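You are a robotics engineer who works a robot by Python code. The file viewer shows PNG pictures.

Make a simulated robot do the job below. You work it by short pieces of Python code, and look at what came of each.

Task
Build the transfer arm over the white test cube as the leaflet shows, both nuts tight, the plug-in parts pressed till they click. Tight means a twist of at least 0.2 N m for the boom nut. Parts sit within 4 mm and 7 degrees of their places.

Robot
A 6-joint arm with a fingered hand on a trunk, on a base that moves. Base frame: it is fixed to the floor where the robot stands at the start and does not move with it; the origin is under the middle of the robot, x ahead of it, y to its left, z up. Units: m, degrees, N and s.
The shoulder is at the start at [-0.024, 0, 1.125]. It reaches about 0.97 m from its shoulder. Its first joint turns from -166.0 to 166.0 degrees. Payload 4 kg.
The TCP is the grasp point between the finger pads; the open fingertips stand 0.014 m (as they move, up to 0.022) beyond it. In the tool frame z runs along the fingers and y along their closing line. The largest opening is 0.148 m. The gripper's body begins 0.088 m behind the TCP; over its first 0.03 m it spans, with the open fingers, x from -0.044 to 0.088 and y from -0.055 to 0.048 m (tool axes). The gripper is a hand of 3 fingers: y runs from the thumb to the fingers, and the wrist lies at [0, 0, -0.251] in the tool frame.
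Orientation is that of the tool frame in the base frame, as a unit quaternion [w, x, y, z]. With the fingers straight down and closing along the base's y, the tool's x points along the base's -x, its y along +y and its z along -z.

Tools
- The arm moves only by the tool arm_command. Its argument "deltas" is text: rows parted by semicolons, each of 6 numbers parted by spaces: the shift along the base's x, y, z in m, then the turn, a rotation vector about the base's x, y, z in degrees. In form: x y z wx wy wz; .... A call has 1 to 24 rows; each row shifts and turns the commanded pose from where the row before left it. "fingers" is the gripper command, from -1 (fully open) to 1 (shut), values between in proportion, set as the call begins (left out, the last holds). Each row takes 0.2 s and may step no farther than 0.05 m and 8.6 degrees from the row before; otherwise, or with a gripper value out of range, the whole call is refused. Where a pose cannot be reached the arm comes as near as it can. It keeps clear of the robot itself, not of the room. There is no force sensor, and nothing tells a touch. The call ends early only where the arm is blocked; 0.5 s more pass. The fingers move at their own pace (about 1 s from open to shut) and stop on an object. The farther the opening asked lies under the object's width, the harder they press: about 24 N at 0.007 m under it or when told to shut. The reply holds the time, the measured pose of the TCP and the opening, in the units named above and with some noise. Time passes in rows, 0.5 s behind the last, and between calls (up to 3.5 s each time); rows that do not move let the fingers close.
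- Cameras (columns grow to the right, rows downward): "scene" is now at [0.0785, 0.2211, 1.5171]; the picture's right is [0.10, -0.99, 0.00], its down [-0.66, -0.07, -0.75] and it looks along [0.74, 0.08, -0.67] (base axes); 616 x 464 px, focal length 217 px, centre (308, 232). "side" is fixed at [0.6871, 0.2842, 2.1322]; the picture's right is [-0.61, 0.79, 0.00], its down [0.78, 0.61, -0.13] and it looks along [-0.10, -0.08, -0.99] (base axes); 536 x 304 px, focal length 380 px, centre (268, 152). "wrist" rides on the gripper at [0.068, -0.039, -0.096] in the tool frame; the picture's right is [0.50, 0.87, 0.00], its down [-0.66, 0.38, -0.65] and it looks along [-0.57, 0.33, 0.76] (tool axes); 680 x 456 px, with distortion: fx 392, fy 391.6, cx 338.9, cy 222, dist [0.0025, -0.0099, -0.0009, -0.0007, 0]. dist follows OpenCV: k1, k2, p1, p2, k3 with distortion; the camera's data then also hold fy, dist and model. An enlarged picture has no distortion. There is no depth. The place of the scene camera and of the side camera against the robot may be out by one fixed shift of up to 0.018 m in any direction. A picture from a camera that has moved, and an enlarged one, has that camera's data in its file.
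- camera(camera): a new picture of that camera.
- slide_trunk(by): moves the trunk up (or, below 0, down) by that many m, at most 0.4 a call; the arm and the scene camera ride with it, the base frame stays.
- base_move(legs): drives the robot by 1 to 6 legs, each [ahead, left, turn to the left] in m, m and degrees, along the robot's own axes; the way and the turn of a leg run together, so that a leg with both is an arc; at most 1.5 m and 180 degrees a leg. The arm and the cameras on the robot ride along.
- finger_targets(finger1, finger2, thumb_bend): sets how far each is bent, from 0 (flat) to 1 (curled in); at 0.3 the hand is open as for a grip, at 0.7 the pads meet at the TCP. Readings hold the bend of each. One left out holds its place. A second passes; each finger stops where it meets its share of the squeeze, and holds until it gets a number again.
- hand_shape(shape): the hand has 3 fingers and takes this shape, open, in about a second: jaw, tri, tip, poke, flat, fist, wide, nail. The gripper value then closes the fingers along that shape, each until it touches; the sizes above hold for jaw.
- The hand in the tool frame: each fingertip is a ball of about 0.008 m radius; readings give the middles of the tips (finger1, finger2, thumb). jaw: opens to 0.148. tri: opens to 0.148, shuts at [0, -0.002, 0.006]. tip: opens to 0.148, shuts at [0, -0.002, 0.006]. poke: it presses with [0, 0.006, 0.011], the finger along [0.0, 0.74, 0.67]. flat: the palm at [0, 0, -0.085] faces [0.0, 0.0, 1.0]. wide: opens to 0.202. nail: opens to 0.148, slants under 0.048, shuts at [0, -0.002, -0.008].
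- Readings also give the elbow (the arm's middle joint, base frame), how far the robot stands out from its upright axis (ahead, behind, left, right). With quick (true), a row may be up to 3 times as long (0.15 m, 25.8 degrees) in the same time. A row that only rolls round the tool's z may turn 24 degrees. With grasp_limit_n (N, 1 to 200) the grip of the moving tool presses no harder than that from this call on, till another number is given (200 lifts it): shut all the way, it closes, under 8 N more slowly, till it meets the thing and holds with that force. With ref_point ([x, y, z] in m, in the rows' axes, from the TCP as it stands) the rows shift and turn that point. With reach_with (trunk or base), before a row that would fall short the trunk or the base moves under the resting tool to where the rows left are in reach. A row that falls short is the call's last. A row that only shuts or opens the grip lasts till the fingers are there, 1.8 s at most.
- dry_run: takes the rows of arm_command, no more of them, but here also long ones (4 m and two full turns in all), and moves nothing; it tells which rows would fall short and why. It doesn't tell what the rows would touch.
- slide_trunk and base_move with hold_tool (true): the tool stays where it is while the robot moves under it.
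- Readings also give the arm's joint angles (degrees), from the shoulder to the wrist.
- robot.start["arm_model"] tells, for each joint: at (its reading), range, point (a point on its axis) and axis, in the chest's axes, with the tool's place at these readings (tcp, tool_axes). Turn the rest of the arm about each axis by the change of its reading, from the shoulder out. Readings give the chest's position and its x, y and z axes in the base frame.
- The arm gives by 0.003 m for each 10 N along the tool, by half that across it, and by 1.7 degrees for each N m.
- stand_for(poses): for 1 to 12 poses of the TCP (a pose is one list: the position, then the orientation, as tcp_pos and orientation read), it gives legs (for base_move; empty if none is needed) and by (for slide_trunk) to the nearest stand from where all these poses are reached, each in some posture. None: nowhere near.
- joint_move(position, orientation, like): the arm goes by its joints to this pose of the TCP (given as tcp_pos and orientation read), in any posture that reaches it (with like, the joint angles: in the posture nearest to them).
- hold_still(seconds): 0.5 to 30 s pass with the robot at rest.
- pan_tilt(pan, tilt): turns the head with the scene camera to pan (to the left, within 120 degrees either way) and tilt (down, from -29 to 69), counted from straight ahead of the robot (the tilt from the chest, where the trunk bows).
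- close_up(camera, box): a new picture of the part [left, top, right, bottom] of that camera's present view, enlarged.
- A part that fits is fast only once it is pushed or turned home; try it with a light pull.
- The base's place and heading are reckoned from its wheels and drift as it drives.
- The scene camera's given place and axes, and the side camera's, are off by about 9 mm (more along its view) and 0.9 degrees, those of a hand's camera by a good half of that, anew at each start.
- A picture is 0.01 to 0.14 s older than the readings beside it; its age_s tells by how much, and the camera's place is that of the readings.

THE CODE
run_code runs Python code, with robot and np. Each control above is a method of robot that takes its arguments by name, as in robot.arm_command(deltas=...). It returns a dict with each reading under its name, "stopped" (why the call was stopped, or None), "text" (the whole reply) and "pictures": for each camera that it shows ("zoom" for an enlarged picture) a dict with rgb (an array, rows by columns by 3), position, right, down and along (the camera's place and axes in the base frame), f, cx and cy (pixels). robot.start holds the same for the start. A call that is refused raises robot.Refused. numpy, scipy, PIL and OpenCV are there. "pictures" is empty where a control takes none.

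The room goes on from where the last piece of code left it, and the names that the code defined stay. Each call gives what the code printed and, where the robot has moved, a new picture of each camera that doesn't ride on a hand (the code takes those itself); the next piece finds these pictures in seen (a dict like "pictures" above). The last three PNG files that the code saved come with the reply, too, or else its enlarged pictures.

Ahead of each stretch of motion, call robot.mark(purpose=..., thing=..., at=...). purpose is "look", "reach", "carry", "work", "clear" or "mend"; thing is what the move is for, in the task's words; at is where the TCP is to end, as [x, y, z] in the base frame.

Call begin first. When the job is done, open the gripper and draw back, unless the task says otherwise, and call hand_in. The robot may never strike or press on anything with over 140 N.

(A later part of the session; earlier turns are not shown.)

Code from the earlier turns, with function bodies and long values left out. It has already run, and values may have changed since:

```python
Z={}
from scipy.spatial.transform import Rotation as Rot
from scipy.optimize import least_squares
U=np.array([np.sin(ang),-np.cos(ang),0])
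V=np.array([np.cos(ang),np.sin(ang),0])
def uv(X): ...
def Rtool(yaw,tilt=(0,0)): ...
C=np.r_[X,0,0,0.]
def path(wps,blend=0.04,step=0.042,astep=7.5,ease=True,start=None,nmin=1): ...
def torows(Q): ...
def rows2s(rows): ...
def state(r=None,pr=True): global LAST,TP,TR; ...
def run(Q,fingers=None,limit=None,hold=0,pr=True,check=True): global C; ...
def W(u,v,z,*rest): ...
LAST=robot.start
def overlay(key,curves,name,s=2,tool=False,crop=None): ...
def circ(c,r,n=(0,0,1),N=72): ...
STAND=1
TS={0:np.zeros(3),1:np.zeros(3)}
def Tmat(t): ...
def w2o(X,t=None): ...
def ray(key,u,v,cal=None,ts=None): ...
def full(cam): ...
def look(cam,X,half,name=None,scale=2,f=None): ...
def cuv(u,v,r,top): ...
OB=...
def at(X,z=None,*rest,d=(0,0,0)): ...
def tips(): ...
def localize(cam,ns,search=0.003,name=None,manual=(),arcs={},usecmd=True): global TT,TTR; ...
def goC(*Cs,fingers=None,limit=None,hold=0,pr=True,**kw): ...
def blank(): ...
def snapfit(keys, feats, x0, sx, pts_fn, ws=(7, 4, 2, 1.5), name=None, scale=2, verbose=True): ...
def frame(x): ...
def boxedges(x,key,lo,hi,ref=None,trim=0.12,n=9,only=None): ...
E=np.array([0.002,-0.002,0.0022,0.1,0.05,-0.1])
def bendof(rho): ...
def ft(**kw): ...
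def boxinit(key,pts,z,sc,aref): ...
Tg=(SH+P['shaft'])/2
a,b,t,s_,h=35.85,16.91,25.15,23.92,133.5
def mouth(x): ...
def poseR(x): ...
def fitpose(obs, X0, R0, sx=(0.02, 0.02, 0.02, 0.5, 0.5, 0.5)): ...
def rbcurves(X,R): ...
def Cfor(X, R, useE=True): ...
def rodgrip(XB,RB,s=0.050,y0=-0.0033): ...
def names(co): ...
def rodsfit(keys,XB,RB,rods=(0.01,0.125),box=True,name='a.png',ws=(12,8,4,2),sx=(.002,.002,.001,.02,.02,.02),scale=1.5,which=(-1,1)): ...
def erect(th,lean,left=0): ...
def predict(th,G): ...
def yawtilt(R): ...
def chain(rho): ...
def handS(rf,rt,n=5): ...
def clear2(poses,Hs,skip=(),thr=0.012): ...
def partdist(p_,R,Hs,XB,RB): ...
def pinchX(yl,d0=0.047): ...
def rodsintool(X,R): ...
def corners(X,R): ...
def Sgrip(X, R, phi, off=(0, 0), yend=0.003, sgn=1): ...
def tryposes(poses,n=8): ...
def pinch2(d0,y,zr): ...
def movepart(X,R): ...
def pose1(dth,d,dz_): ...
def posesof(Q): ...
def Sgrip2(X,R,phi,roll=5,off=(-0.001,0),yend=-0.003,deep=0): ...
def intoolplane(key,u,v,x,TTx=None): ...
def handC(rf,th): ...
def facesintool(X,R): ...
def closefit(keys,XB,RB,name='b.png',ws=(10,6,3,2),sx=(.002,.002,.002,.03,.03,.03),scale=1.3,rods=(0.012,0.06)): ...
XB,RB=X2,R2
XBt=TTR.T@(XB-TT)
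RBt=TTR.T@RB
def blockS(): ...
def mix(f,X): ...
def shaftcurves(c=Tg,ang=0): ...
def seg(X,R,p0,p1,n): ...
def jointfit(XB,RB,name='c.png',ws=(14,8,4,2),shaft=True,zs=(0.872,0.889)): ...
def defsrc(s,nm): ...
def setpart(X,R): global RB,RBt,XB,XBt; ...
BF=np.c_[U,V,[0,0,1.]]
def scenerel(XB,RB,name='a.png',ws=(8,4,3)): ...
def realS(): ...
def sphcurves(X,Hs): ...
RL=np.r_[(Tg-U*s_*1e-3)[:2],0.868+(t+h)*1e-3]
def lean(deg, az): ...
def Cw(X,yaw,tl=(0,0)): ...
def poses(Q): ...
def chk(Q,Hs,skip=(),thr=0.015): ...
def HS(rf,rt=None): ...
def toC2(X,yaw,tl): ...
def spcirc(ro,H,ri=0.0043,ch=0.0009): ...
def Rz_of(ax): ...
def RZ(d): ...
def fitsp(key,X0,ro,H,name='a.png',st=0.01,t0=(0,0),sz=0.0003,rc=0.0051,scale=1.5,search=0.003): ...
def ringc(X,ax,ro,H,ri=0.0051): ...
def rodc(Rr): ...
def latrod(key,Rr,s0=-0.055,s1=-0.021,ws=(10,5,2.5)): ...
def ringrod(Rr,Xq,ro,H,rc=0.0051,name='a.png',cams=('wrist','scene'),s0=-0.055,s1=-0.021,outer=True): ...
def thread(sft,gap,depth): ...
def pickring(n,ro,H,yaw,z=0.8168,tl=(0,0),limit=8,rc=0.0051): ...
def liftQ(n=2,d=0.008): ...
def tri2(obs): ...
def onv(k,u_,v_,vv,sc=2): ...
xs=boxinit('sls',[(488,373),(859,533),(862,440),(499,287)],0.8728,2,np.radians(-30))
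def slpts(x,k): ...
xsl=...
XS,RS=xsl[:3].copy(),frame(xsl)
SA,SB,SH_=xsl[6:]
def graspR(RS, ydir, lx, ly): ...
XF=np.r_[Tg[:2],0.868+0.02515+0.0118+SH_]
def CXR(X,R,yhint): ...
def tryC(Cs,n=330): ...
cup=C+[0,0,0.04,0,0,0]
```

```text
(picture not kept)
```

```python
def slgrasp(lx,ly,al,dep=0.022,rf=0.018):
    R=graspR(RS,[0,-1,0],-lx,ly); X=XS+RS@np.array([al,-(SB+0.006),-dep])-R@[0,rf/2,0.0055]; return X,R
for lx,ly,al in ((45,-8,-0.004),(45,-12,-0.004),(50,-8,-0.004),(50,-10,-0.006),(55,-8,-0.004),(55,-10,-0.006),(60,-8,-0.004)):
    X,R=slgrasp(lx,ly,al); Rf=BF@RS.T@R; Xf=XF+BF@RS.T@(X-XS)
    Hs=HS(0.018,0.048); Xh=X+Hs[:,:3]@R.T
    print(lx,ly,al,np.round(uv(-R[:,2]),2),'pick',clear2([(X,R)],Hs,skip=('slide',),thr=0.03),'cam',clear2([(X,R)],Hs[45:47],skip=('slide',),thr=0.05),'back',round((0.92-(Xh@V)-Hs[:,3]).min(),3),'place',clear2([(Xf+[0,0,z],Rf) for z in np.linspace(0,0.06,13)],HS(0.018,0.033),thr=0.03))
    print('    ',tryC([cup,CXR(X+[0,0,0.1],R,80),CXR(X,R,80),CXR(X+[0,0,0.25],R,80),CXR(Xf+[0,0,0.13],Rf,80),CXR(Xf,Rf,80)]), np.round(CXR(X,R,80),2),np.round(CXR(Xf,Rf,80),2))
print(robot.start['arm_model']); print(LAST['text'])
blank()
```

```text
45 -8 -0.004 [-0.56  0.45  0.7 ] pick {'panel': 12.2, 'table': 26.3} cam {'panel': 21.1} back 0.07 place {'rodL': 10.1, 'rodR': 13.3}
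     8 rows: would fall short: row 6 (row 6: joint 6 at its end (1 is at the shoulder); short by 0.101 m and 0.0 degrees; another posture of the arm reaches the last pose; with reach_with the robot looks for a place from which the rows are in reach) [  0.66   0.15   0.85  82.97 -43.22  14.1 ] [  0.28   0.26   0.95 113.8  -44.41 -10.08]
45 -12 -0.004 [-0.53  0.49  0.69] pick {'panel': 12.1, 'table': 27.1} cam {'panel': 24.3} back 0.059 place {'rodL': 4.8, 'rodR': 12.7}
     8 rows: would fall short: row 4, 5, 6, 7 (row 4: joint 6 at its end (1 is at the shoulder); short by 0.008 m and 5.0 degrees; another posture of the arm reaches the last pose; with reach_with the robot looks for a place from which the rows are in reach) [  0.66   0.15   0.85  84.64 -42.81  17.21] [  0.28   0.26   0.95 115.46 -45.65  -7.2 ]
50 -8 -0.004 [-0.61  0.47  0.64] pick {'panel': 12.2, 'table': 23.7} cam {'panel': 31.8} back 0.064 place {'rodL': 11.0, 'rodR': 13.9}
     8 rows: would fall short: row 6 (row 6: joint 6 at its end (1 is at the shoulder); short by 0.101 m and 0.0 degrees; another posture of the arm reaches the last pose; with reach_with the robot looks for a place from which the rows are in reach) [  0.66   0.15   0.85  83.39 -48.22  14.58] [  0.28   0.26   0.95 114.21 -48.95 -12.24]
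50 -10 -0.006 [-0.6   0.49  0.63] pick {'panel': 14.1, 'table': 24.0} cam {'panel': 34.9} back 0.058 place {'rodL': 9.1, 'rodR': 15.0}
     8 rows: would fall short: row 6 (row 6: joint 6 at its end (1 is at the shoulder); short by 0.131 m and 0.0 degrees; another posture of the arm reaches the last pose; with reach_with the robot looks for a place from which the rows are in reach) [  0.66   0.16   0.85  84.33 -48.03  16.03] [  0.28   0.26   0.95 115.15 -49.53 -10.89]
55 -8 -0.004 [-0.66  0.49  0.57] pick {'panel': 12.2, 'table': 21.1} cam {'panel': 42.4} back 0.059 place {'rodL': 12.4, 'rodR': 14.7}
     8 rows: would fall short: row 6 (row 6: joint 6 at its end (1 is at the shoulder); short by 0.091 m and 0.0 degrees; another posture of the arm reaches the last pose; with reach_with the robot looks for a place from which the rows are in reach) [  0.66   0.15   0.85  83.83 -53.23  15.  ] [  0.28   0.26   0.95 114.65 -53.46 -14.44]
55 -10 -0.006 [-0.65  0.51  0.56] pick {'panel': 14.2, 'table': 21.5} cam {'panel': 45.2} back 0.054 place {'rodL': 10.1, 'rodR': 15.8}
     8 rows: would fall short: row 5, 6 (row 5: the arm is stretched; short by 0.037 m and 0.0 degrees; another posture of the arm reaches the last pose; with reach_with the robot looks for a place from which the rows are in reach) [  0.66   0.16   0.85  84.87 -53.06  16.33] [  0.28   0.26   0.95 115.69 -54.   -13.21]
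60 -8 -0.004 [-0.71  0.5   0.5 ] pick {'panel': 12.2, 'table': 18.7} cam {} back 0.055 place {'rodL': 13.4, 'rodR': 15.5}
     8 rows: would fall short: row 6 (row 6: joint 6 at its end (1 is at the shoulder); short by 0.081 m and 0.0 degrees; another posture of the arm reaches the last pose; with reach_with the robot looks for a place from which the rows are in reach) [  0.66   0.15   0.85  84.28 -58.24  15.36] [  0.28   0.26   0.95 115.1  -57.96 -16.7 ]
{'at': [-84.34, 3.3, 0.0, 127.56, -10.04, 48.83, 0.91], 'range': [[-164.0, 164.0], [-84.0, 118.0], [0.0, 0.0], [2.0, 147.0], [-164.0, 164.0], [-115.0, 115.0], [-172.0, 172.0]], 'point': [[0.03, 0.0, -0.1675], [0.03, 0.0, 0.0], [0.0306, 0.0064, 0.1121], [0.0359, 0.0592, 0.3716], [0.0466, 0.1672, 0.328], [0.0641, 0.3441, 0.1742], [0.0733, 0.3441, 0.1048]], 'axis': [[0.0, 0.0, -1.0], [-0.9951, 0.0986, 0.0], [0.0, 0.0, 0.0], [-0.9951, 0.0986, 0.0], [0.0745, 0.7525, -0.6543], [-0.9911, -0.0164, -0.1318], [0.1318, -0.0002, -0.9913]], 'slides': [False, False, False, False, False, False, False], 'tcp': [0.0971, 0.344, -0.0743], 'tool_axes': [[-0.9913, -0.0005, -0.1318], [-0.0005, 1.0, -0.0002], [0.1318, -0.0002, -0.9913]]}
clock: 248.0
tcp_pos: [0.3024, 0.2317, 1.0267]
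orientation: [0.001, 0.994, -0.111, 0.001]
width: 0.0147
shape: jaw
bend: [0.66, 0.67, 0.66]
fingertips: [[0.0135, 0.0075, 0.0042], [-0.0121, 0.0062, 0.0054], [-0.0006, -0.0131, 0.0056]]
joint angles: [29.9, -15.2, 0.0, 132.5, 5.7, 54.2, 90.2]
elbow: [0.0046, 0.2933, 1.4452]
joints allow a turn about the tool's z of: [80.0, -260.0]
trunk travel left (down, up): [-0.225, 0.092]
robot x, y, heading: [0.0358, 0.2746, 20.4]
stands out: [0.341, 0.302, 0.33, 0.26]
chest position: [-0.0212, 0.2529, 1.0784]
chest axes: [[0.9246, 0.3416, -0.1685], [-0.3465, 0.938, 0.0], [0.1581, 0.0584, 0.9857]]
head pan, tilt: [6.0, 41.8]
at 248 s; pictures: scene, side, n.png
```

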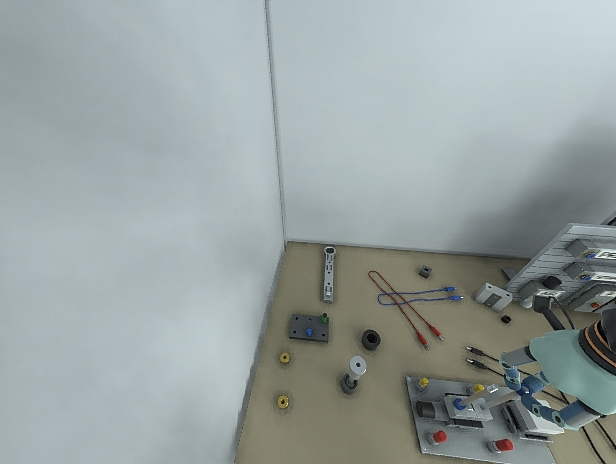

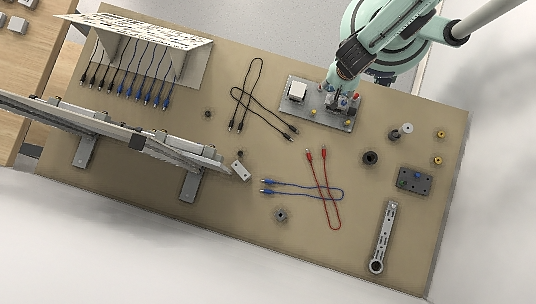

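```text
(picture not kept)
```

```python
AM=robot.start['arm_model']; AMp=np.array(AM['point']); AMa=np.array(AM['axis']); AMq=np.array(AM['at']); AMr=np.array(AM['range'])
def FK(q,pts=False):
    R=np.eye(3); p=np.zeros(3); J=[]
    for i in range(7):
        J.append(R@AMp[i]+p)
        if i==2: continue
        Ri=Rot.from_rotvec(AMa[i]/np.linalg.norm(AMa[i])*np.radians(q[i]-AMq[i])).as_matrix(); p=p+R@(AMp[i]-Ri@AMp[i]); R=R@Ri
    Ca=np.array(LAST['chest axes']).T; cp=np.array(LAST['chest position'])
    if pts: return [cp+Ca@j for j in J]
    return cp+Ca@(R@np.array(AM['tcp'])+p),Ca@R@np.array(AM['tool_axes']).T
p_,R_=FK(LAST['joint angles']); print(p_,LAST['tcp_pos'],np.degrees(Rot.from_matrix(R_@TR.T).magnitude()))
def IKpath(Q,q0=None,pr=True):
    q=np.array(LAST['joint angles'] if q0 is None else q0,float); out=[]
    Qd=np.vstack([a_+(b_-a_)*w for a_,b_ in zip(Q[:-1],Q[1:]) for w in np.linspace(0,1,max(1,int(np.ceil(max(np.linalg.norm((b_-a_)[:3])/0.05,np.linalg.norm((b_-a_)[3:])/9))))+1)[:-1]]+[Q[-1]])
    for c in Qd:
        Rt=Rtool(c[3],c[4:])
        def res(x):
            p_,R_=FK(x); return np.r_[(p_-c[:3]-E[:3])*10,Rot.from_matrix(R_@Rt.T).as_rotvec(),x[2]]
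        s=least_squares(res,q); q=s.x; out.append(np.r_[q,np.linalg.norm(s.fun)*100])
    out=np.array(out)
    if pr: print(' min',np.round(out.min(0)[[0,1,3,4,5,6]]),'max',np.round(out.max(0)[[0,1,3,4,5,6,7]]),'end',np.round(out[-1][[0,1,3,4,5,6]]))
    return out
for lx,ly,al in ((45,-4,-0.004),(45,-8,-0.004),(50,-6,-0.004),(55,-6,-0.004)):
    X,R=slgrasp(lx,ly,al); Rf=BF@RS.T@R; Xf=XF+BF@RS.T@(X-XS); print(lx,ly)
    Cs=[cup,CXR(X+[0,0,0.06]-0.06*U,R,80),CXR(X,R,80),CXR(X+[0,0,0.1]-0.05*U-0.05*V,R,80),CXR(Xf+[0,0,0.13],Rf,80),CXR(Xf,Rf,80)]
    q=None; c0=C
    for c in Cs: q=IKpath(np.array([c0,c]),q)[-1,:7]; c0=c
blank()
```

```text
[0.3026 0.2315 1.0272] [0.3024, 0.2317, 1.0267] 0.08029588247935017
45 -4
 min [ 30. -18. 128.   6.  54.  90.] max [ 31. -15. 133.   6.  62.  90.   0.] end [ 31. -18. 128.   6.  62.  90.]
 min [  11.  -18.   48.  -39.   58. -153.] max [ 31.  56. 128.   6.  89.  90.   0.] end [  11.   56.   48.  -39.   89. -153.]
 min [  11.   56.   39.  -40.   85. -156.] max [  15.   65.   48.  -39.   89. -153.    0.] end [  15.   65.   39.  -40.   85. -156.]
 min [  13.   44.   39.  -40.   82. -156.] max [  15.   65.   66.  -39.   85. -151.    0.] end [  13.   44.   66.  -39.   83. -151.]
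 min [ -19.  -18.   66.  -46.   68. -151.] max [  13.   44.  137.  -39.   83. -142.    0.] end [ -19.  -18.  137.  -45.   78. -142.]
 min [ -19.  -18.  137.  -55.   59. -142.] max [ -17.    1.  146.  -45.   78. -120.    0.] end [ -17.    1.  146.  -55.   59. -120.]
45 -8
 min [ 30. -18. 128.   6.  54.  90.] max [ 31. -15. 133.   6.  62.  90.   0.] end [ 31. -18. 128.   6.  62.  90.]
 min [  11.  -18.   41.  -38.   59. -158.] max [ 31.  60. 128.   6.  94.  90.   0.] end [  11.   60.   41.  -38.   94. -158.]
 min [  11.   60.   28.  -39.   92. -163.] max [  16.   71.   41.  -38.   94. -158.    0.] end [  16.   71.   28.  -39.   92. -163.]
 min [  13.   46.   28.  -39.   86. -163.] max [  16.   71.   62.  -38.   92. -155.    0.] end [  13.   46.   62.  -38.   86. -155.]
 min [ -18.  -16.   62.  -45.   70. -155.] max [  13.   46.  136.  -38.   86. -146.    0.] end [ -18.  -16.  136.  -44.   79. -146.]
 min [ -18.  -16.  136.  -52.   60. -146.] max [ -16.    3.  144.  -44.   79. -125.    0.] end [ -16.    3.  144.  -52.   60. -125.]
50 -6
 min [ 30. -18. 128.   6.  54.  90.] max [ 31. -15. 133.   6.  62.  90.   0.] end [ 31. -18. 128.   6.  62.  90.]
 min [  10.  -18.   42.  -42.   59. -155.] max [ 31.  60. 128.   6.  94.  90.   0.] end [  10.   60.   42.  -42.   94. -155.]
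 min [  10.   60.   31.  -43.   91. -159.] max [  14.   71.   42.  -42.   94. -155.    0.] end [  14.   71.   31.  -43.   91. -159.]
 min [  11.   47.   31.  -43.   87. -159.] max [  14.   71.   63.  -43.   91. -151.    0.] end [  11.   47.   63.  -43.   87. -151.]
 min [ -21.  -14.   63.  -49.   72. -151.] max [  11.   47.  138.  -43.   87. -139.    0.] end [ -21.  -14.  138.  -48.   81. -139.]
 min [ -21.  -14.  138.  -56.   63. -139.] max [ -20.    5.  145.  -48.   81. -117.    0.] end [ -20.    5.  145.  -56.   63. -117.]
55 -6
 min [ 30. -18. 128.   6.  54.  90.] max [ 31. -15. 133.   6.  62.  90.   0.] end [ 31. -18. 128.   6.  62.  90.]
 min [   9.  -18.   40.  -47.   59. -154.] max [ 31.  63. 128.   6.  96.  90.   0.] end [   9.   63.   40.  -47.   96. -154.]
 min [   9.   63.   27.  -48.   94. -159.] max [  13.   74.   40.  -47.   96. -154.    0.] end [  13.   74.   27.  -48.   94. -159.]
 min [  10.   49.   27.  -48.   90. -159.] max [  13.   74.   63.  -47.   94. -149.    0.] end [  10.   49.   63.  -47.   90. -149.]
 min [ -24.  -12.   63.  -53.   75. -149.] max [  10.   49.  139.  -47.   90. -134.    0.] end [ -24.  -12.  139.  -50.   84. -134.]
 min [ -24.  -12.  139.  -58.   67. -134.] max [ -22.    9.  145.  -50.   84. -112.    0.] end [ -22.    9.  145.  -58.   67. -112.]
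at 248 s; pictures: n.png
```

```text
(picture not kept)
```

```python
c1=C.copy(); c1[2]-=TT[2]-0.9515
goC(c1,step=0.02); tips()
cU=C.copy(); cU[2]+=0.105
robot.mark(purpose='clear',thing='blue spacer',at=[float(x) for x in cU[:3]])
ft(finger1=bendof(0.0205),finger2=bendof(0.0205),thumb_bend=bendof(0.047))
Z['gs']=look('scene',at(Tg,0.92),0.06,'b.png',1.5)
T=np.array(LAST['fingertips']); rf=np.linalg.norm(T[:2,:2],axis=1).mean(); rt=np.linalg.norm(T[2,:2])
XG,RG=slgrasp(46,-7,-0.005,0.025,rf); cG=CXR(XG,RG,80)
nF=-RS[:,1]
cL=CXR(XG-RG[:,2]*0.045+nF*0.007,RG,80); cP=CXR(XG-RG[:,2]*0.09+nF*0.012+[0,0,0.02],RG,80)
m1=Cw(W(-0.10,0.45,1.07),-130); m2=Cw(W(-0.03,0.60,1.02),15,cG[4:]*0.45)
Q=path([cU,m1,m2,cP,cL],blend=[0.01,0.05,0.06,0.03],astep=7.7)
chk(Q,HS(rf,rt),thr=0.03); chk(np.array([cL,CXR(XG+nF*0.007,RG,80)]),HS(rf,rt),thr=0.03); IKpath(np.vstack([Q,cG]))
print(np.linalg.norm(np.array(torows(Q))[:,3:],axis=1).max(), tryC([cU,m1,m2,cP,cL,cG]))
```

```text
t=249.6 tcp [0.3017 0.2312 0.9523] err mm [ 2.26 -2.75  1.63] yaw -192.76 (-192.91) tilt [-0.21 -0.05] w 0.0147 stop None
tips r [15.4 13.7 13.1] z [4.2 4.8 5.6] centre [0.97 0.95] R-8 6.14 bend [0.67, 0.67, 0.66]
t=250.8 tcp [0.3017 0.2312 0.9524] err mm [ 2.26 -2.78  1.76] yaw -192.77 (-192.91) tilt [-0.23 -0.11] w 0.0263 stop None
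tips r [20.1 20.5 27. ] z [6.2 6.4 6.1] centre [-0.24 -4.3 ] R-8 14.71 bend [0.63, 0.63, 0.6]
42 rows; near {'slide': -7.5, 'rodL': 11.4, 'rodR': 8.0}
1 rows; near {'slide': -16.6, 'panel': 20.7, 'table': 21.8}
 min [  11.  -17.   -5.  -41.   39. -173.] max [ 31.  87. 139.   8. 106.  90.   0.] end [  15.   87.   -5.  -41.  105. -173.]
7.544691293138298 7 rows: would fall short: row 5 (row 5: the arm is stretched; short by 0.01 m and 4.0 degrees; another posture of the arm reaches the last pose; with reach_with the robot looks for a place from which the rows are in reach)
at 251 s; pictures: scene, side, b.png
```

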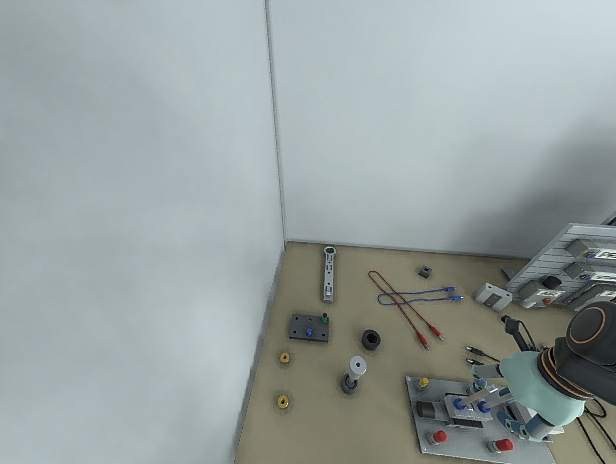

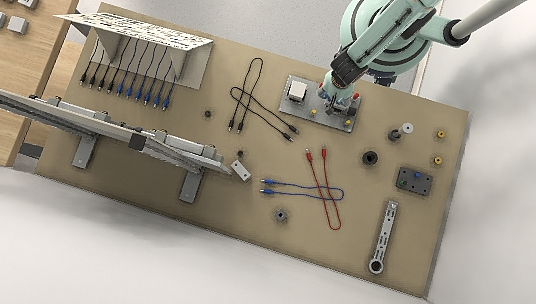

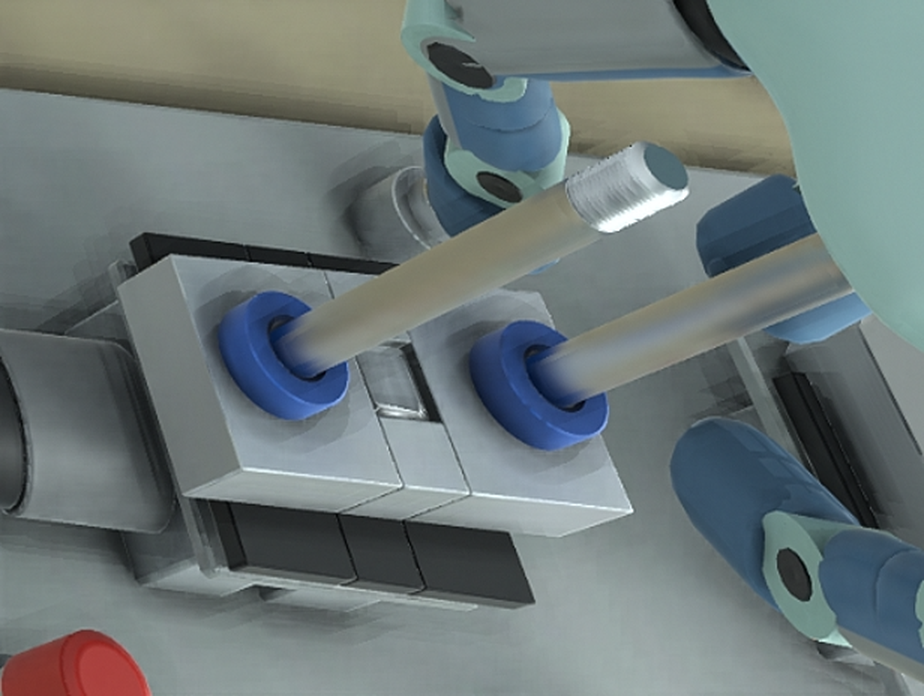

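```python
def boxd(Q,Hs,Xb,Rb,lo,hi):
    X=np.array([(p_+Hs[:,:3]@R.T-Xb)@Rb for p_,R in poses(Q)]); d=np.linalg.norm(np.maximum(np.maximum(np.array(lo)-X,X-np.array(hi)),0),axis=-1)-Hs[:,3]
    d=d.min(0); return np.round([d[:15].min()*1e3,d[15:30].min()*1e3,d[30:45].min()*1e3,d[45:].min()*1e3],1)
slo,shi=[-SA,-SB,-SH_],[SA,SB,0]
XG,RG=slgrasp(45,-6,-0.004,0.024,rf); cG=CXR(XG,RG,80)
cL=CXR(XG+[0,0,0.048]+nF*0.007,RG,80); cP=CXR(XG+[0,0,0.09]+nF*0.018-U*0.02,RG,80); cN=CXR(XG+nF*0.006,RG,80)
m1=Cw(W(-0.10,0.45,1.07),-130); m2=Cw(W(-0.01,0.59,1.02),25,cG[4:]*0.5)
Q=path([cU,m1,m2,cP,cL],blend=[0.01,0.05,0.06,0.03],astep=7.8)
Hs=HS(rf,0.047); chk(Q,Hs,skip=('slide',),thr=0.03); print(boxd(Q,Hs,XS,RS,slo,shi)); chk(np.array([cL,cN,cG]),Hs,skip=('slide',),thr=0.03); print(boxd(np.array([cL,cN]),Hs,XS,RS,slo,shi),boxd(np.array([cG,cG]),HS(rf,0.032),XS,RS,slo,shi)); IKpath(np.vstack([Q,cG]))
Rf=BF@RS.T@RG; Xf=XF+BF@RS.T@(XG-XS)
print(np.linalg.norm(np.array(torows(Q))[:,3:],axis=1).max(), tryC([cU,m1,m2,cP,cL,cG,CXR(XG+[0,0,0.1]-0.05*U-0.05*V,RG,80),CXR(Xf+[0,0,0.13],Rf,80),CXR(Xf,Rf,80)]))
blank()
```

```text
41 rows; near {'rodL': 12.3, 'rodR': 7.9, 'panel': 12.1}
[30.8 10.2 15.1 86.2]
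2 rows; near {'panel': 11.9, 'table': 23.2}
[ 2.6  5.3  7.  52.5] [-3.4 -0.7 -1.4 54. ]
 min [  14.  -17.   33.  -39.   39. -160.] max [ 31.  68. 139.   8.  89.  90.   0.] end [  16.   68.   33.  -39.   89. -160.]
7.693336873818042 10 rows: every row is in reach
at 251 s; pictures: scene, side, n.png
```

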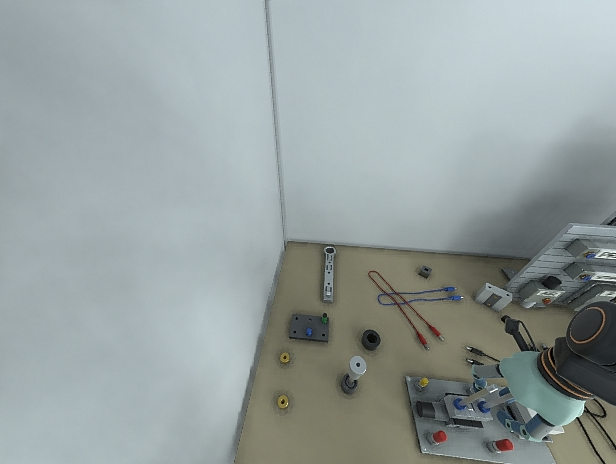

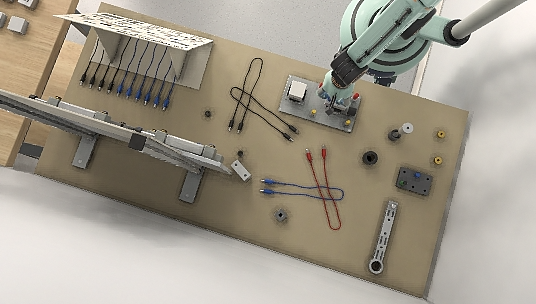

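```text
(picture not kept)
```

```python
def graspR(RS,ydir,lx,ly):
    y=RS@np.array(ydir,float); z=-RS[:,2]; x=np.cross(y,z); R=np.c_[x,y,z]
    return R@Rot.from_rotvec([0,-np.radians(lx),0]).as_matrix()@Rot.from_rotvec([np.radians(ly),0,0]).as_matrix()
XG,RG=slgrasp(46,-5,-0.004,0.025,rf); cG=CXR(XG,RG,80); print(uv(-RG[:,2]),cG)
cL=CXR(XG+[0,0,0.045]+nF*0.007,RG,80); cP=CXR(XG+[0,0,0.09]+nF*0.018-U*0.02,RG,80); cN=CXR(XG+nF*0.006,RG,80)
m2=Cw(W(-0.015,0.59,1.02),25,cG[4:]*0.5)
Q=path([cU,m1,m2,cP,cL],blend=[0.01,0.05,0.06,0.03],astep=7.8)
o=chk(Q,Hs,skip=('slide',),thr=0.03); bd=boxd(Q,Hs,XS,RS,slo,shi); print(bd); chk(np.array([cL,cN,cG]),Hs,skip=('slide',),thr=0.03); print(boxd(np.array([cL,cN]),Hs,XS,RS,slo,shi),boxd(np.array([cG,cG]),HS(rf,0.032),XS,RS,slo,shi)); IKpath(np.vstack([Q,cG]))
Rf=BF@RS.T@RG; Xf=XF+BF@RS.T@(XG-XS)
tx=tryC([cU,m1,m2,cP,cL,cG,CXR(XG+[0,0,0.1]-0.05*U-0.05*V,RG,80),CXR(Xf+[0,0,0.13],Rf,80),CXR(Xf,Rf,80)]); print(tx)
assert 'every' in tx and min(o.values())>7 and bd.min()>6
robot.mark(purpose='reach',thing='slide block',at=[float(x) for x in cG[:3]])
run(Q,limit=200); tips(); print(LAST['joint angles'],LAST['chest position']); localize('wrist',[])
Z['gw']=full('wrist')
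def boxcurves(X,R,A,B,H):
    L=[X+np.array([[A,B,z],[A,-B,z],[-A,-B,z],[-A,B,z],[A,B,z]])@R.T for z in (0,-H)]+[X+np.array([[i*A,j*B,0],[i*A,j*B,-H]])@R.T for i in (-1,1) for j in (-1,1)]
    return L
def slcurves(X,R): return boxcurves(X,R,SA,SB,SH_)+[circ(X+R[:,0]*s*0.02392,0.0043,R[:,2]) for s in (-1,1)]
overlay('gw',slcurves(XS,RS),'a.png',2); Z['tmp']=look('side',XS,0.15,'b.png',2)
```

```text
[-0.5707  0.442   0.692 ] [  0.6628   0.1523   0.8495  77.5327 -44.0829  13.5452]
41 rows; near {'rodL': 12.3, 'rodR': 8.0, 'panel': 8.4}
[27.7  6.7 14.1 82.1]
2 rows; near {'panel': 8.3, 'table': 21.2}
[ 4.   4.   7.1 51.3] [-2.  -2.  -1.3 53. ]
 min [  14.  -17.   29.  -40.   39. -156.] max [ 31.  70. 139.   8.  91.  90.   0.] end [  16.   70.   29.  -40.   91. -156.]
10 rows: every row is in reach
t=259.9 tcp [0.657  0.1523 0.8973] err mm [ 1.12 -1.22  2.8 ] yaw 77.80 (77.53) tilt [-43.91  13.79] w 0.0464 stop None
tips r [20.1 21.  47.4] z [6.2 6.6 6.5] centre [ -1.1  -15.73] R-8 23.69 bend [0.63, 0.63, 0.48]
[15.6, 63.6, 0.0, 36.1, -39.4, 91.2, -156.9] [-0.0213, 0.2529, 1.0785]
 resid [-0. -0.  0.  0.  0.  0.]
 true tcp uvz [0.0915 0.6677 0.8959] yaw 78.08 tilt [-43.98  13.57] true-cmd [ 1.73 -2.21  1.41]
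at 260 s; pictures: scene, side, a.png, b.png
```

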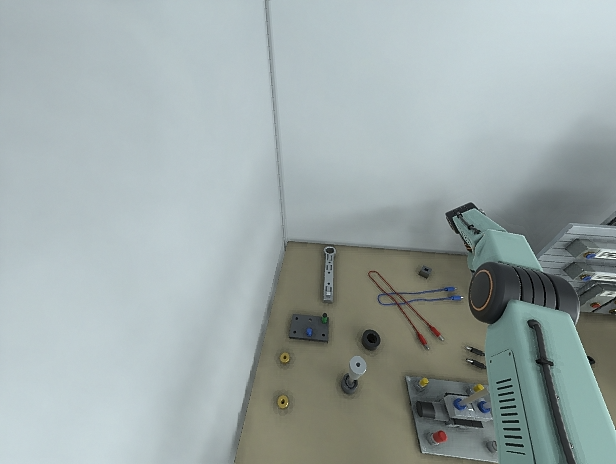

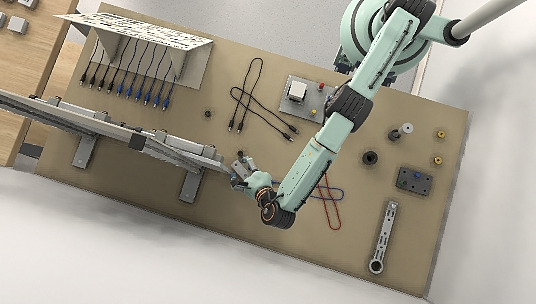

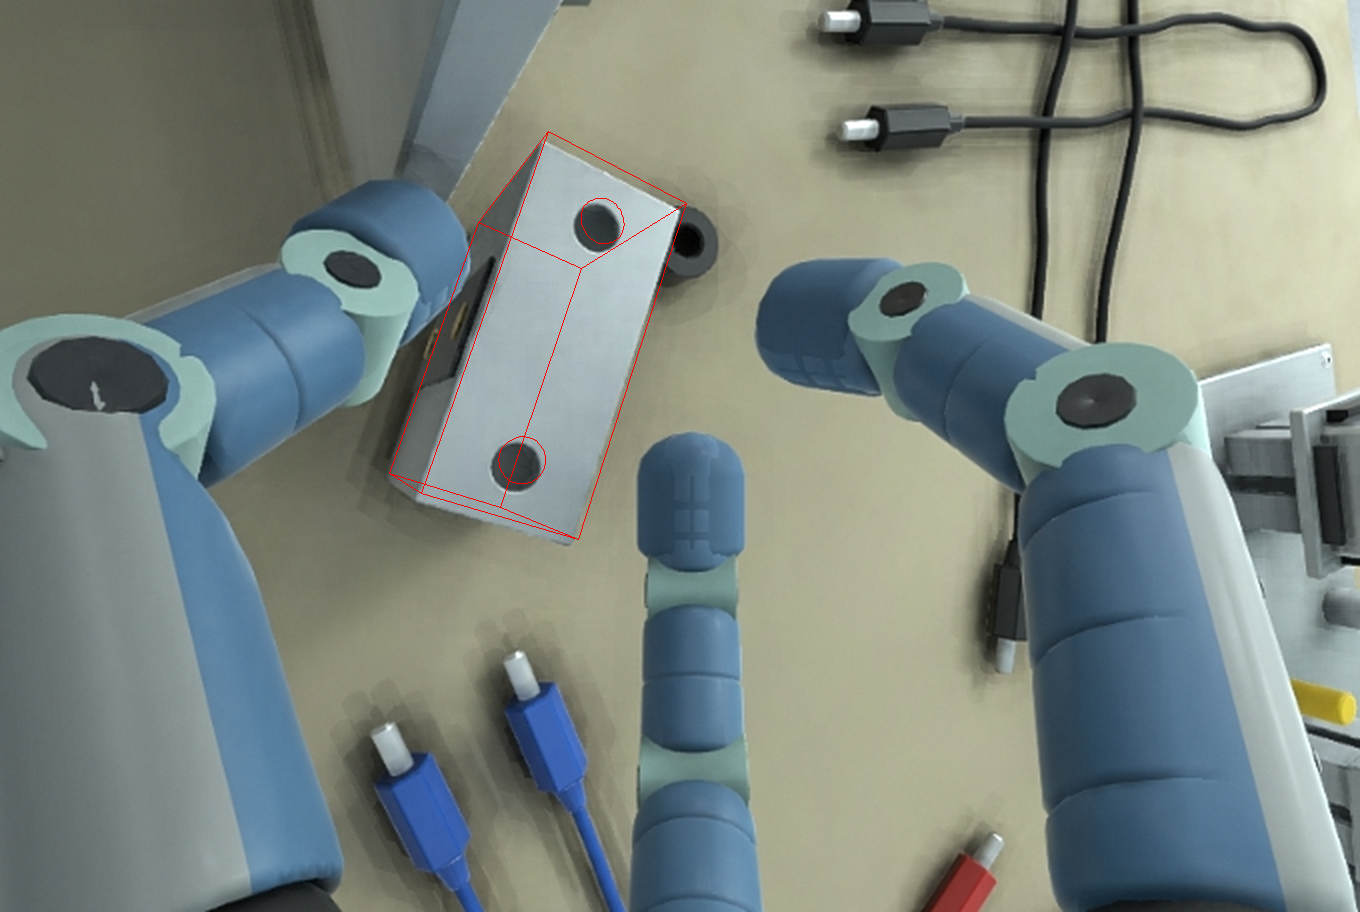

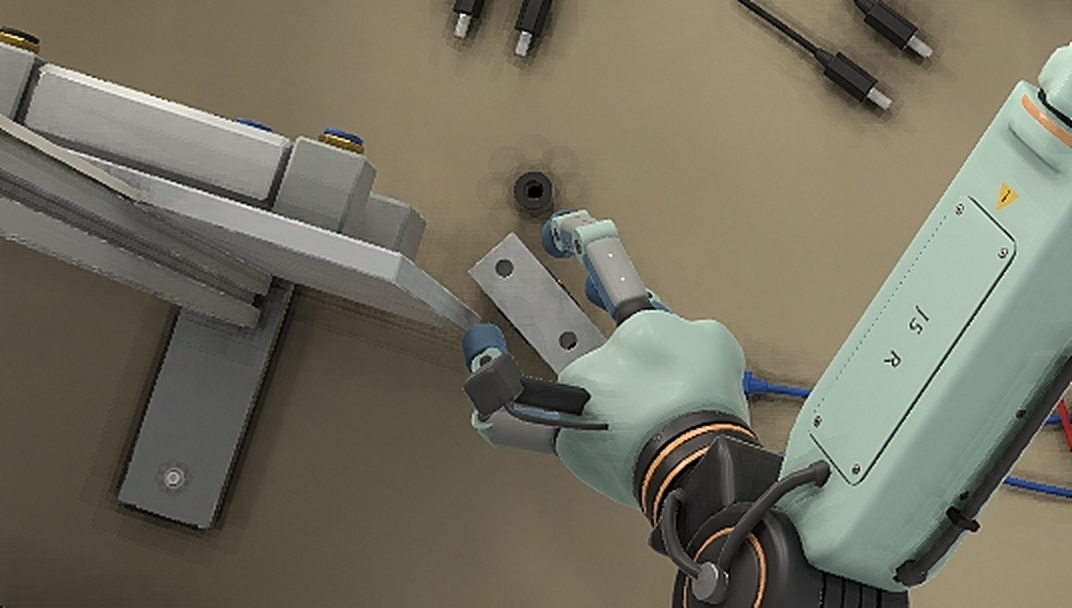

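```python
def sltop(x,k,dims=None,only='top'):
    A,B=(x[6],x[7]) if dims is None else dims
    R=frame(x); L=boxedges(x[:6],k,[-A,-B,-SH_],[A,B,0],ref=xref,only=only,n=14)
    return L+[circ(x[:3]+R[:,0]*s*0.02392,0.0043,R[:,2])[::3] for s in (-1,1)]
Z['gz']=look('wrist',XS,0.045); xref=xsl[:6].copy(); x0=xsl[:8].copy(); x0[:3]+=-RS[:,0]*0.001+RS[:,1]*0.0005
x,sd=snapfit(['gz'],None,x0,[.002,.002,.001,.02,1e-3,1e-3,.0005,.0005],sltop,ws=(10,5,2),name='a.png',scale=2)
print(uv(x[:3]-XS)*1e3,np.degrees(x[3]),x[6:]*1e3,sd[:3]*1e3)
Xn,Rn_=x[:3].copy(),frame(x)
assert np.linalg.norm(Xn-XS)<0.004
XS,RS=Xn,Rn_; nF=-RS[:,1]
XG,RG=slgrasp(46,-5,-0.004,0.025,0.0205)
cN=Cfor(XG+nF*0.0055,RG); cG=Cfor(XG+nF*0.0015,RG); print(cN-C,cG-cN)
```

```text
snap n [106] median px 0.32
[-0.9207  1.4486 -0.0938] -30.993260434524018 [34.5111 14.7017] [0.1342 0.0963 0.4863]
[ 0.0033  0.0012 -0.0454 -0.3991 -0.1862  0.045 ] [ 0.0039 -0.0007 -0.      0.      0.      0.    ]
at 260 s; pictures: a.png
```

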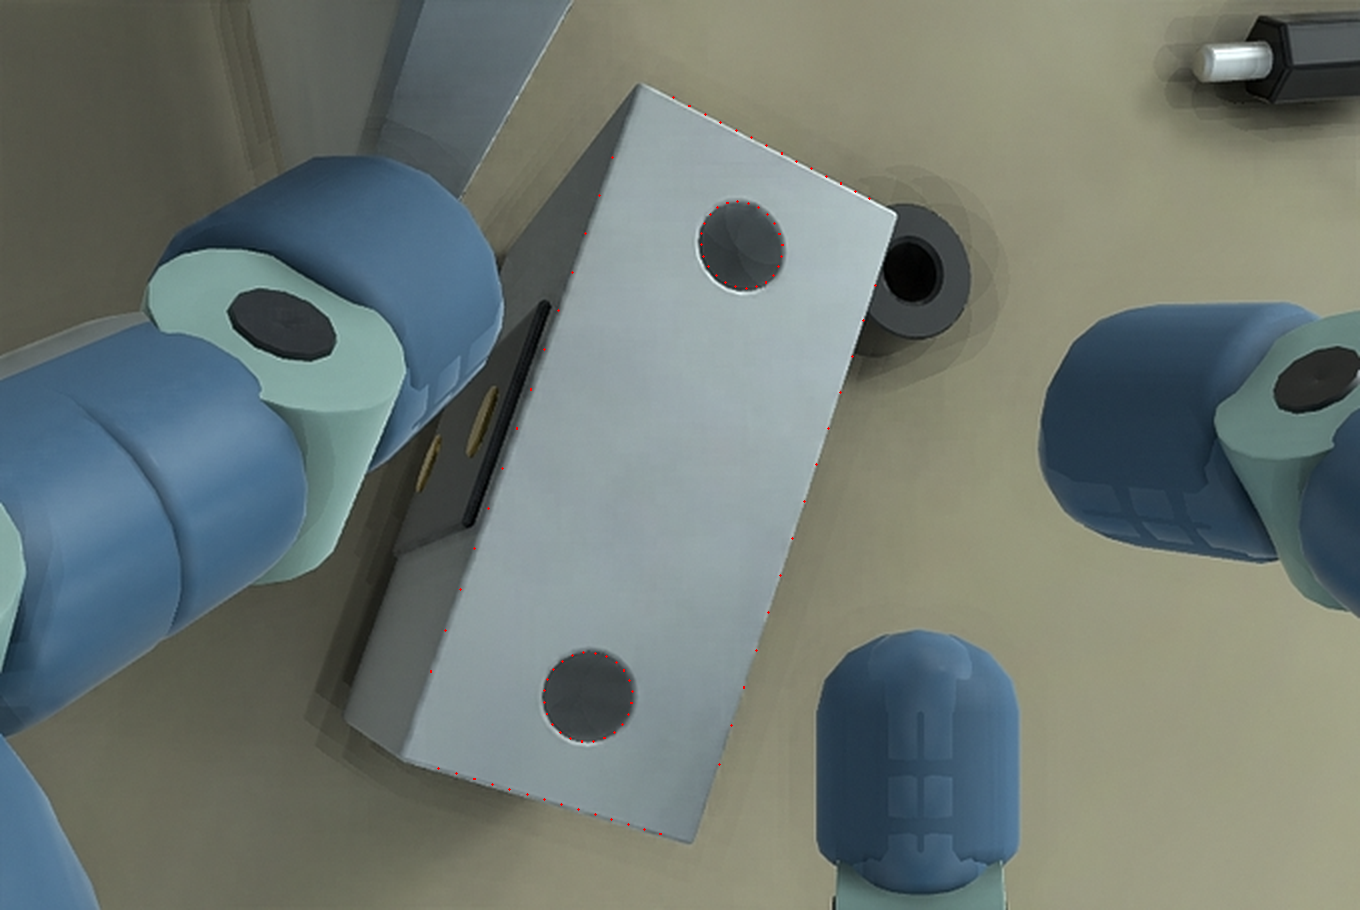

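```python
SA,SB=0.0346,0.01475
cG=Cfor(XG+nF*0.0022,RG)
goC(cN+[0,0,0.004,0,0,0],cG,step=0.014,blend=0.006); tips()
ft(thumb_bend=bendof(0.021))
localize('wrist',[])
Z['gz']=look('wrist',XS,0.045); xref=np.r_[XS,x[3],0,0]
def fitsl(X0,ang,name='a.png',ws=(14,7,3,2),st=0.03,t0=(0,0),sz=0.002):
    global xref
    Z['gz']=look('wrist',X0-[0,0,0.005],0.045); xref=np.r_[X0,ang,t0]
    x,sd=snapfit(['gz'],None,xref,[.003,.003,sz,.03,st,st],lambda x,k:sltop(x,k,(SA,SB),None),ws=ws,name=name,scale=2)
    print('top uvz',uv(x[:3]),'ang %.2f'%np.degrees(x[3]),'lean',np.round(np.degrees(x[4:]),2),'sd',np.round(sd[:3]*1e3,2),np.round(np.degrees(sd[3:]),2)); return x
xg=fitsl(XS+nF*0.001,x[3]); facesintool(xg[:3],frame(xg))
```

```text
t=261.2 tcp [0.6632 0.1536 0.852 ] err mm [ 0.76 -0.52  2.86] yaw 77.14 (77.13) tilt [-44.21  14.05] w 0.0464 stop None
tips r [20.1 21.  47.4] z [6.2 6.6 6.5] centre [ -1.1  -15.73] R-8 23.69 bend [0.63, 0.63, 0.48]
t=262.5 tcp [0.6645 0.1525 0.8505] err mm [ 2.04 -1.57  1.37] yaw 77.01 (77.13) tilt [-44.09  13.93] w 0.0293 stop None
tips r [24.3 23.8 23.9] z [6.1 6.1 7.6] centre [0.34 0.07] R-8 15.98 bend [0.62, 0.61, 0.63]
 resid [ 0. -0.  0.  0.  0.  0.]
 true tcp uvz [0.0931 0.6744 0.8507] yaw 77.30 tilt [-44.16  13.71] true-cmd [ 2.06 -1.87  1.54]
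 snap n [60] median px 0.67
top uvz [0.1073 0.6811 0.8725] ang -33.65 lean [4.2  1.76] sd [0.21 0.16 0.41] [0.44 0.5  0.46]
tips in block [[8.8, -29.0, -14.0], [-15.1, -26.5, -41.1], [-1.2, 11.9, -28.1]] wrist dir [-0.75   0.01   0.662]
at 262 s; pictures: scene, side, a.png
```

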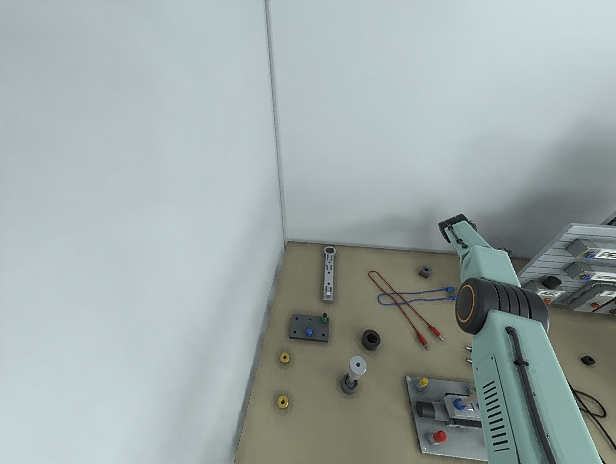

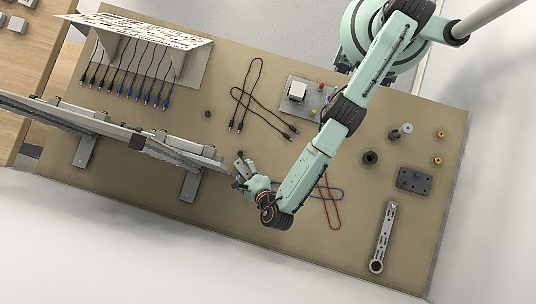

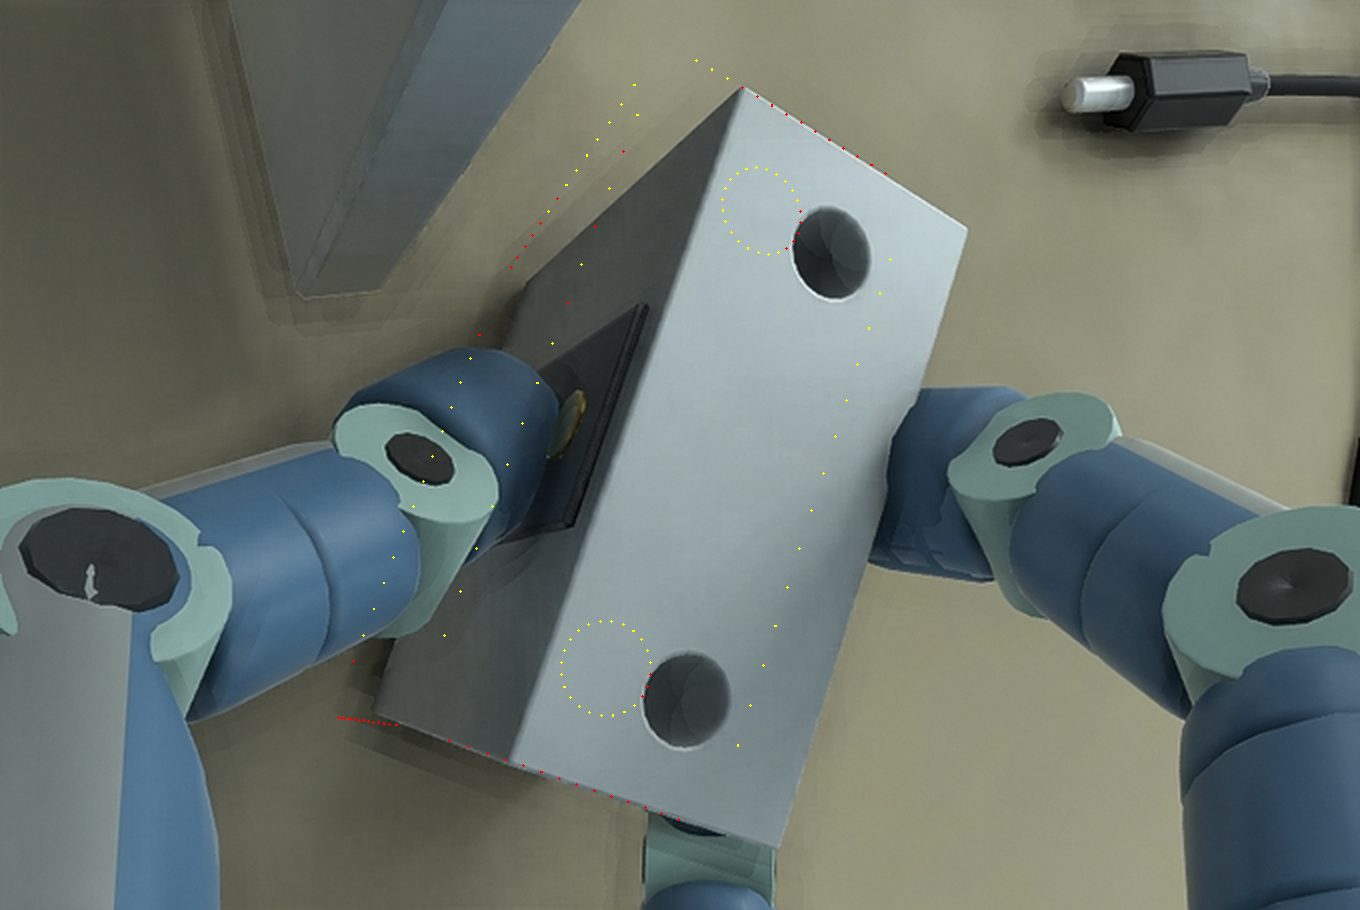

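```python
A_,B_,H_=SA*1e3,SB*1e3,SH_*1e3
obs=[('gz',743,86,2,(A_,B_,0)),('gz',967,229,2,(A_,-B_,0)),('gz',779,849,2,(-A_,-B_,0)),('gz',512,762,2,(-A_,B_,0)),('gz',831,254,2,(23.92,0,0)),('gz',686,701,2,(-23.92,0,0)),('gz',526,284,2,(A_,B_,-H_)),('gz',374,709,2,(-A_,B_,-H_))]
X1,R1=fitpose(obs,XS,RS)
def xof(X,R): return np.r_[X,np.arctan2(R[:,0]@V,R[:,0]@U),R[:,2]@U/R[2,2],R[:,2]@V/R[2,2]]
x1=xof(X1,R1); print(uv(X1),np.degrees(x1[3:]))
xg=fitsl(X1,x1[3],ws=(5,3,2),t0=x1[4:]); facesintool(xg[:3],frame(xg)); print(LAST['text'])
```

```text
resid [-0.8  0.4  0.2  0.5  0.4 -0.5 -0.2 -0.  -0.4  0.3  0.5 -0.3  1.  -1.4 -0.8  1.1]
[0.1023 0.6732 0.8707] [-32.5061   0.1262  -0.3026]
 snap n [132] median px 0.32
top uvz [0.1023 0.6736 0.8716] ang -32.84 lean [ 0.34 -0.47] sd [0.09 0.09 0.17] [0.19 0.17 0.22]
tips in block [[8.0, -21.0, -11.3], [-16.8, -20.0, -37.7], [-1.9, 18.9, -27.9]] wrist dir [-0.726  0.068  0.685]
clock: 262.5
tcp_pos: [0.664, 0.1524, 0.8514]
orientation: [-0.327, -0.573, 0.718, -0.221]
width: 0.0293
shape: fingers
bend: [0.62, 0.61, 0.63]
fingertips: [[0.0177, 0.0166, 0.0061], [-0.0185, 0.0149, 0.0061], [-0.0004, -0.0239, 0.0076]]
joint angles: [15.3, 71.4, 0.0, 27.4, -39.7, 92.4, -156.6]
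elbow: [0.3793, 0.299, 1.0953]
trunk travel left (down, up): [-0.225, 0.092]
robot x, y, heading: [0.0358, 0.2745, 20.4]
stands out: [0.708, 0.302, 0.33, 0.364]
chest position: [-0.0213, 0.2528, 1.0784]
chest axes: [[0.9246, 0.3415, -0.1685], [-0.3465, 0.9381, 0.0001], [0.1581, 0.0583, 0.9857]]
head pan, tilt: [6.0, 41.8]
at 262 s; pictures: a.png
```

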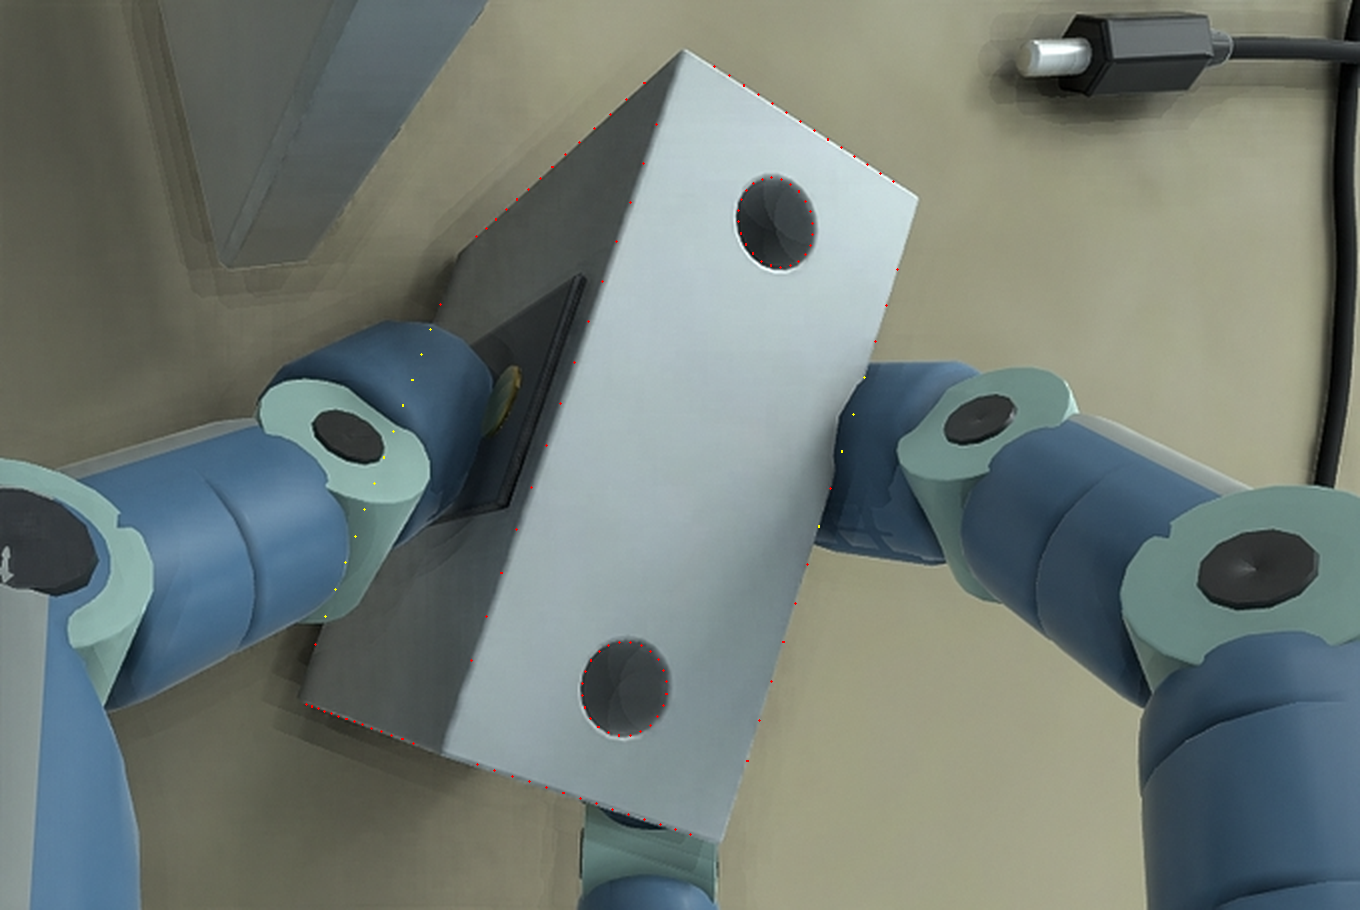

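```python
SH_=0.0695; setpart(xg[:3].copy(),frame(xg))
def partS(A,B,H):
    S=np.array([[x_,y_,z_,0.0005] for x_ in np.linspace(-A,A,9) for y_ in (-B,0,B) for z_ in (0,-H)]); return np.c_[XBt+S[:,:3]@RBt.T,S[:,3]]
XT=np.r_[Tg[:2],RL[2]+SH_+0.008]
cF=movepart(XT,BF); print(cF)
def mixp(f,X,cF):
    c=C+(cF-C)*f; R=Tmat(TS[STAND])@Rtool(c[3],c[4:]); c[:3]=w2o(np.array(X)-R@XBt)-E[:3]; return c
Q0=liftQ(2,0.008)
wp=[mixp(0.0,XB+[0,0,0.06]-0.012*U-0.012*V,cF),mixp(0.45,W(0.0,0.55,1.06),cF),mixp(0.9,W(-0.115,0.39,1.13),cF),cF]
Q=np.vstack([Q0,path(wp,start=Q0[-1],blend=[0.03,0.08,0.03],step=0.036)[1:]])
o=chk(Q,HS(0.024),skip=('slide',),thr=0.03); o2=chk(Q[1:],partS(SA,SB,SH_),skip=('slide',),thr=0.03); IKpath(np.vstack([Q,cF-[0,0,0.13,0,0,0]]))
assert min(o.values())>6 and min(o2.values())>5
robot.mark(purpose='carry',thing='slide block',at=[float(cF[0]),float(cF[1]),float(cF[2]-0.13)])
run(Q); tips(); OB.pop('slide'); localize('wrist',[])
Xq,Rq=TT+TTR@XBt,TTR@RBt
def stack(): return [(l,'cyan') if not isinstance(l,tuple) else l for l in rbcurves(np.r_[Tg[:2],0.868+t*1e-3],BF)]
Z['gw']=full('wrist'); overlay('gw',slcurves(Xq,Rq)+stack(),'a.png',2)
Z['gs']=look('scene',XT-[0,0,0.07],0.08); overlay('gs',slcurves(Xq,Rq)+stack(),'b.png',2)
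Z['gd']=look('side',XT-[0,0,0.07],0.08); overlay('gd',slcurves(Xq,Rq)+stack(),'c.png',2)
```

```text
[  0.2844   0.2618   1.0816 110.0444 -45.1358 -12.6223]
17 rows; near {'panel': 17.0, 'table': 19.5}
16 rows; near {'blk1': 11.3, 'rodL': 7.1, 'rodR': 7.2, 'panel': 19.4, 'valves': 27.8, 'table': 6.4}
 min [ -19.  -15.   29.  -55.   60. -156.] max [  15.   71.  145.  -40.   92. -117.    0.] end [ -17.    4.  145.  -55.   60. -117.]
t=266.4 tcp [0.2861 0.2567 1.0847] err mm [ 1.71 -5.11  3.05] yaw 110.08 (110.04) tilt [-45.13 -12.71] w 0.0286 stop None
tips r [23.4 25.  23.9] z [5.4 4.5 7.6] centre [-1.05  0.16] R-8 16.06 bend [0.62, 0.62, 0.63]
 resid [0. 0. 0. 0. 0. 0.]
 true tcp uvz [-0.1381  0.3574  1.084 ] yaw 110.37 tilt [-45.06 -12.93] true-cmd [ 2.15 -4.17  2.36]
at 266 s; pictures: scene, side, a.png, b.png, c.png
```

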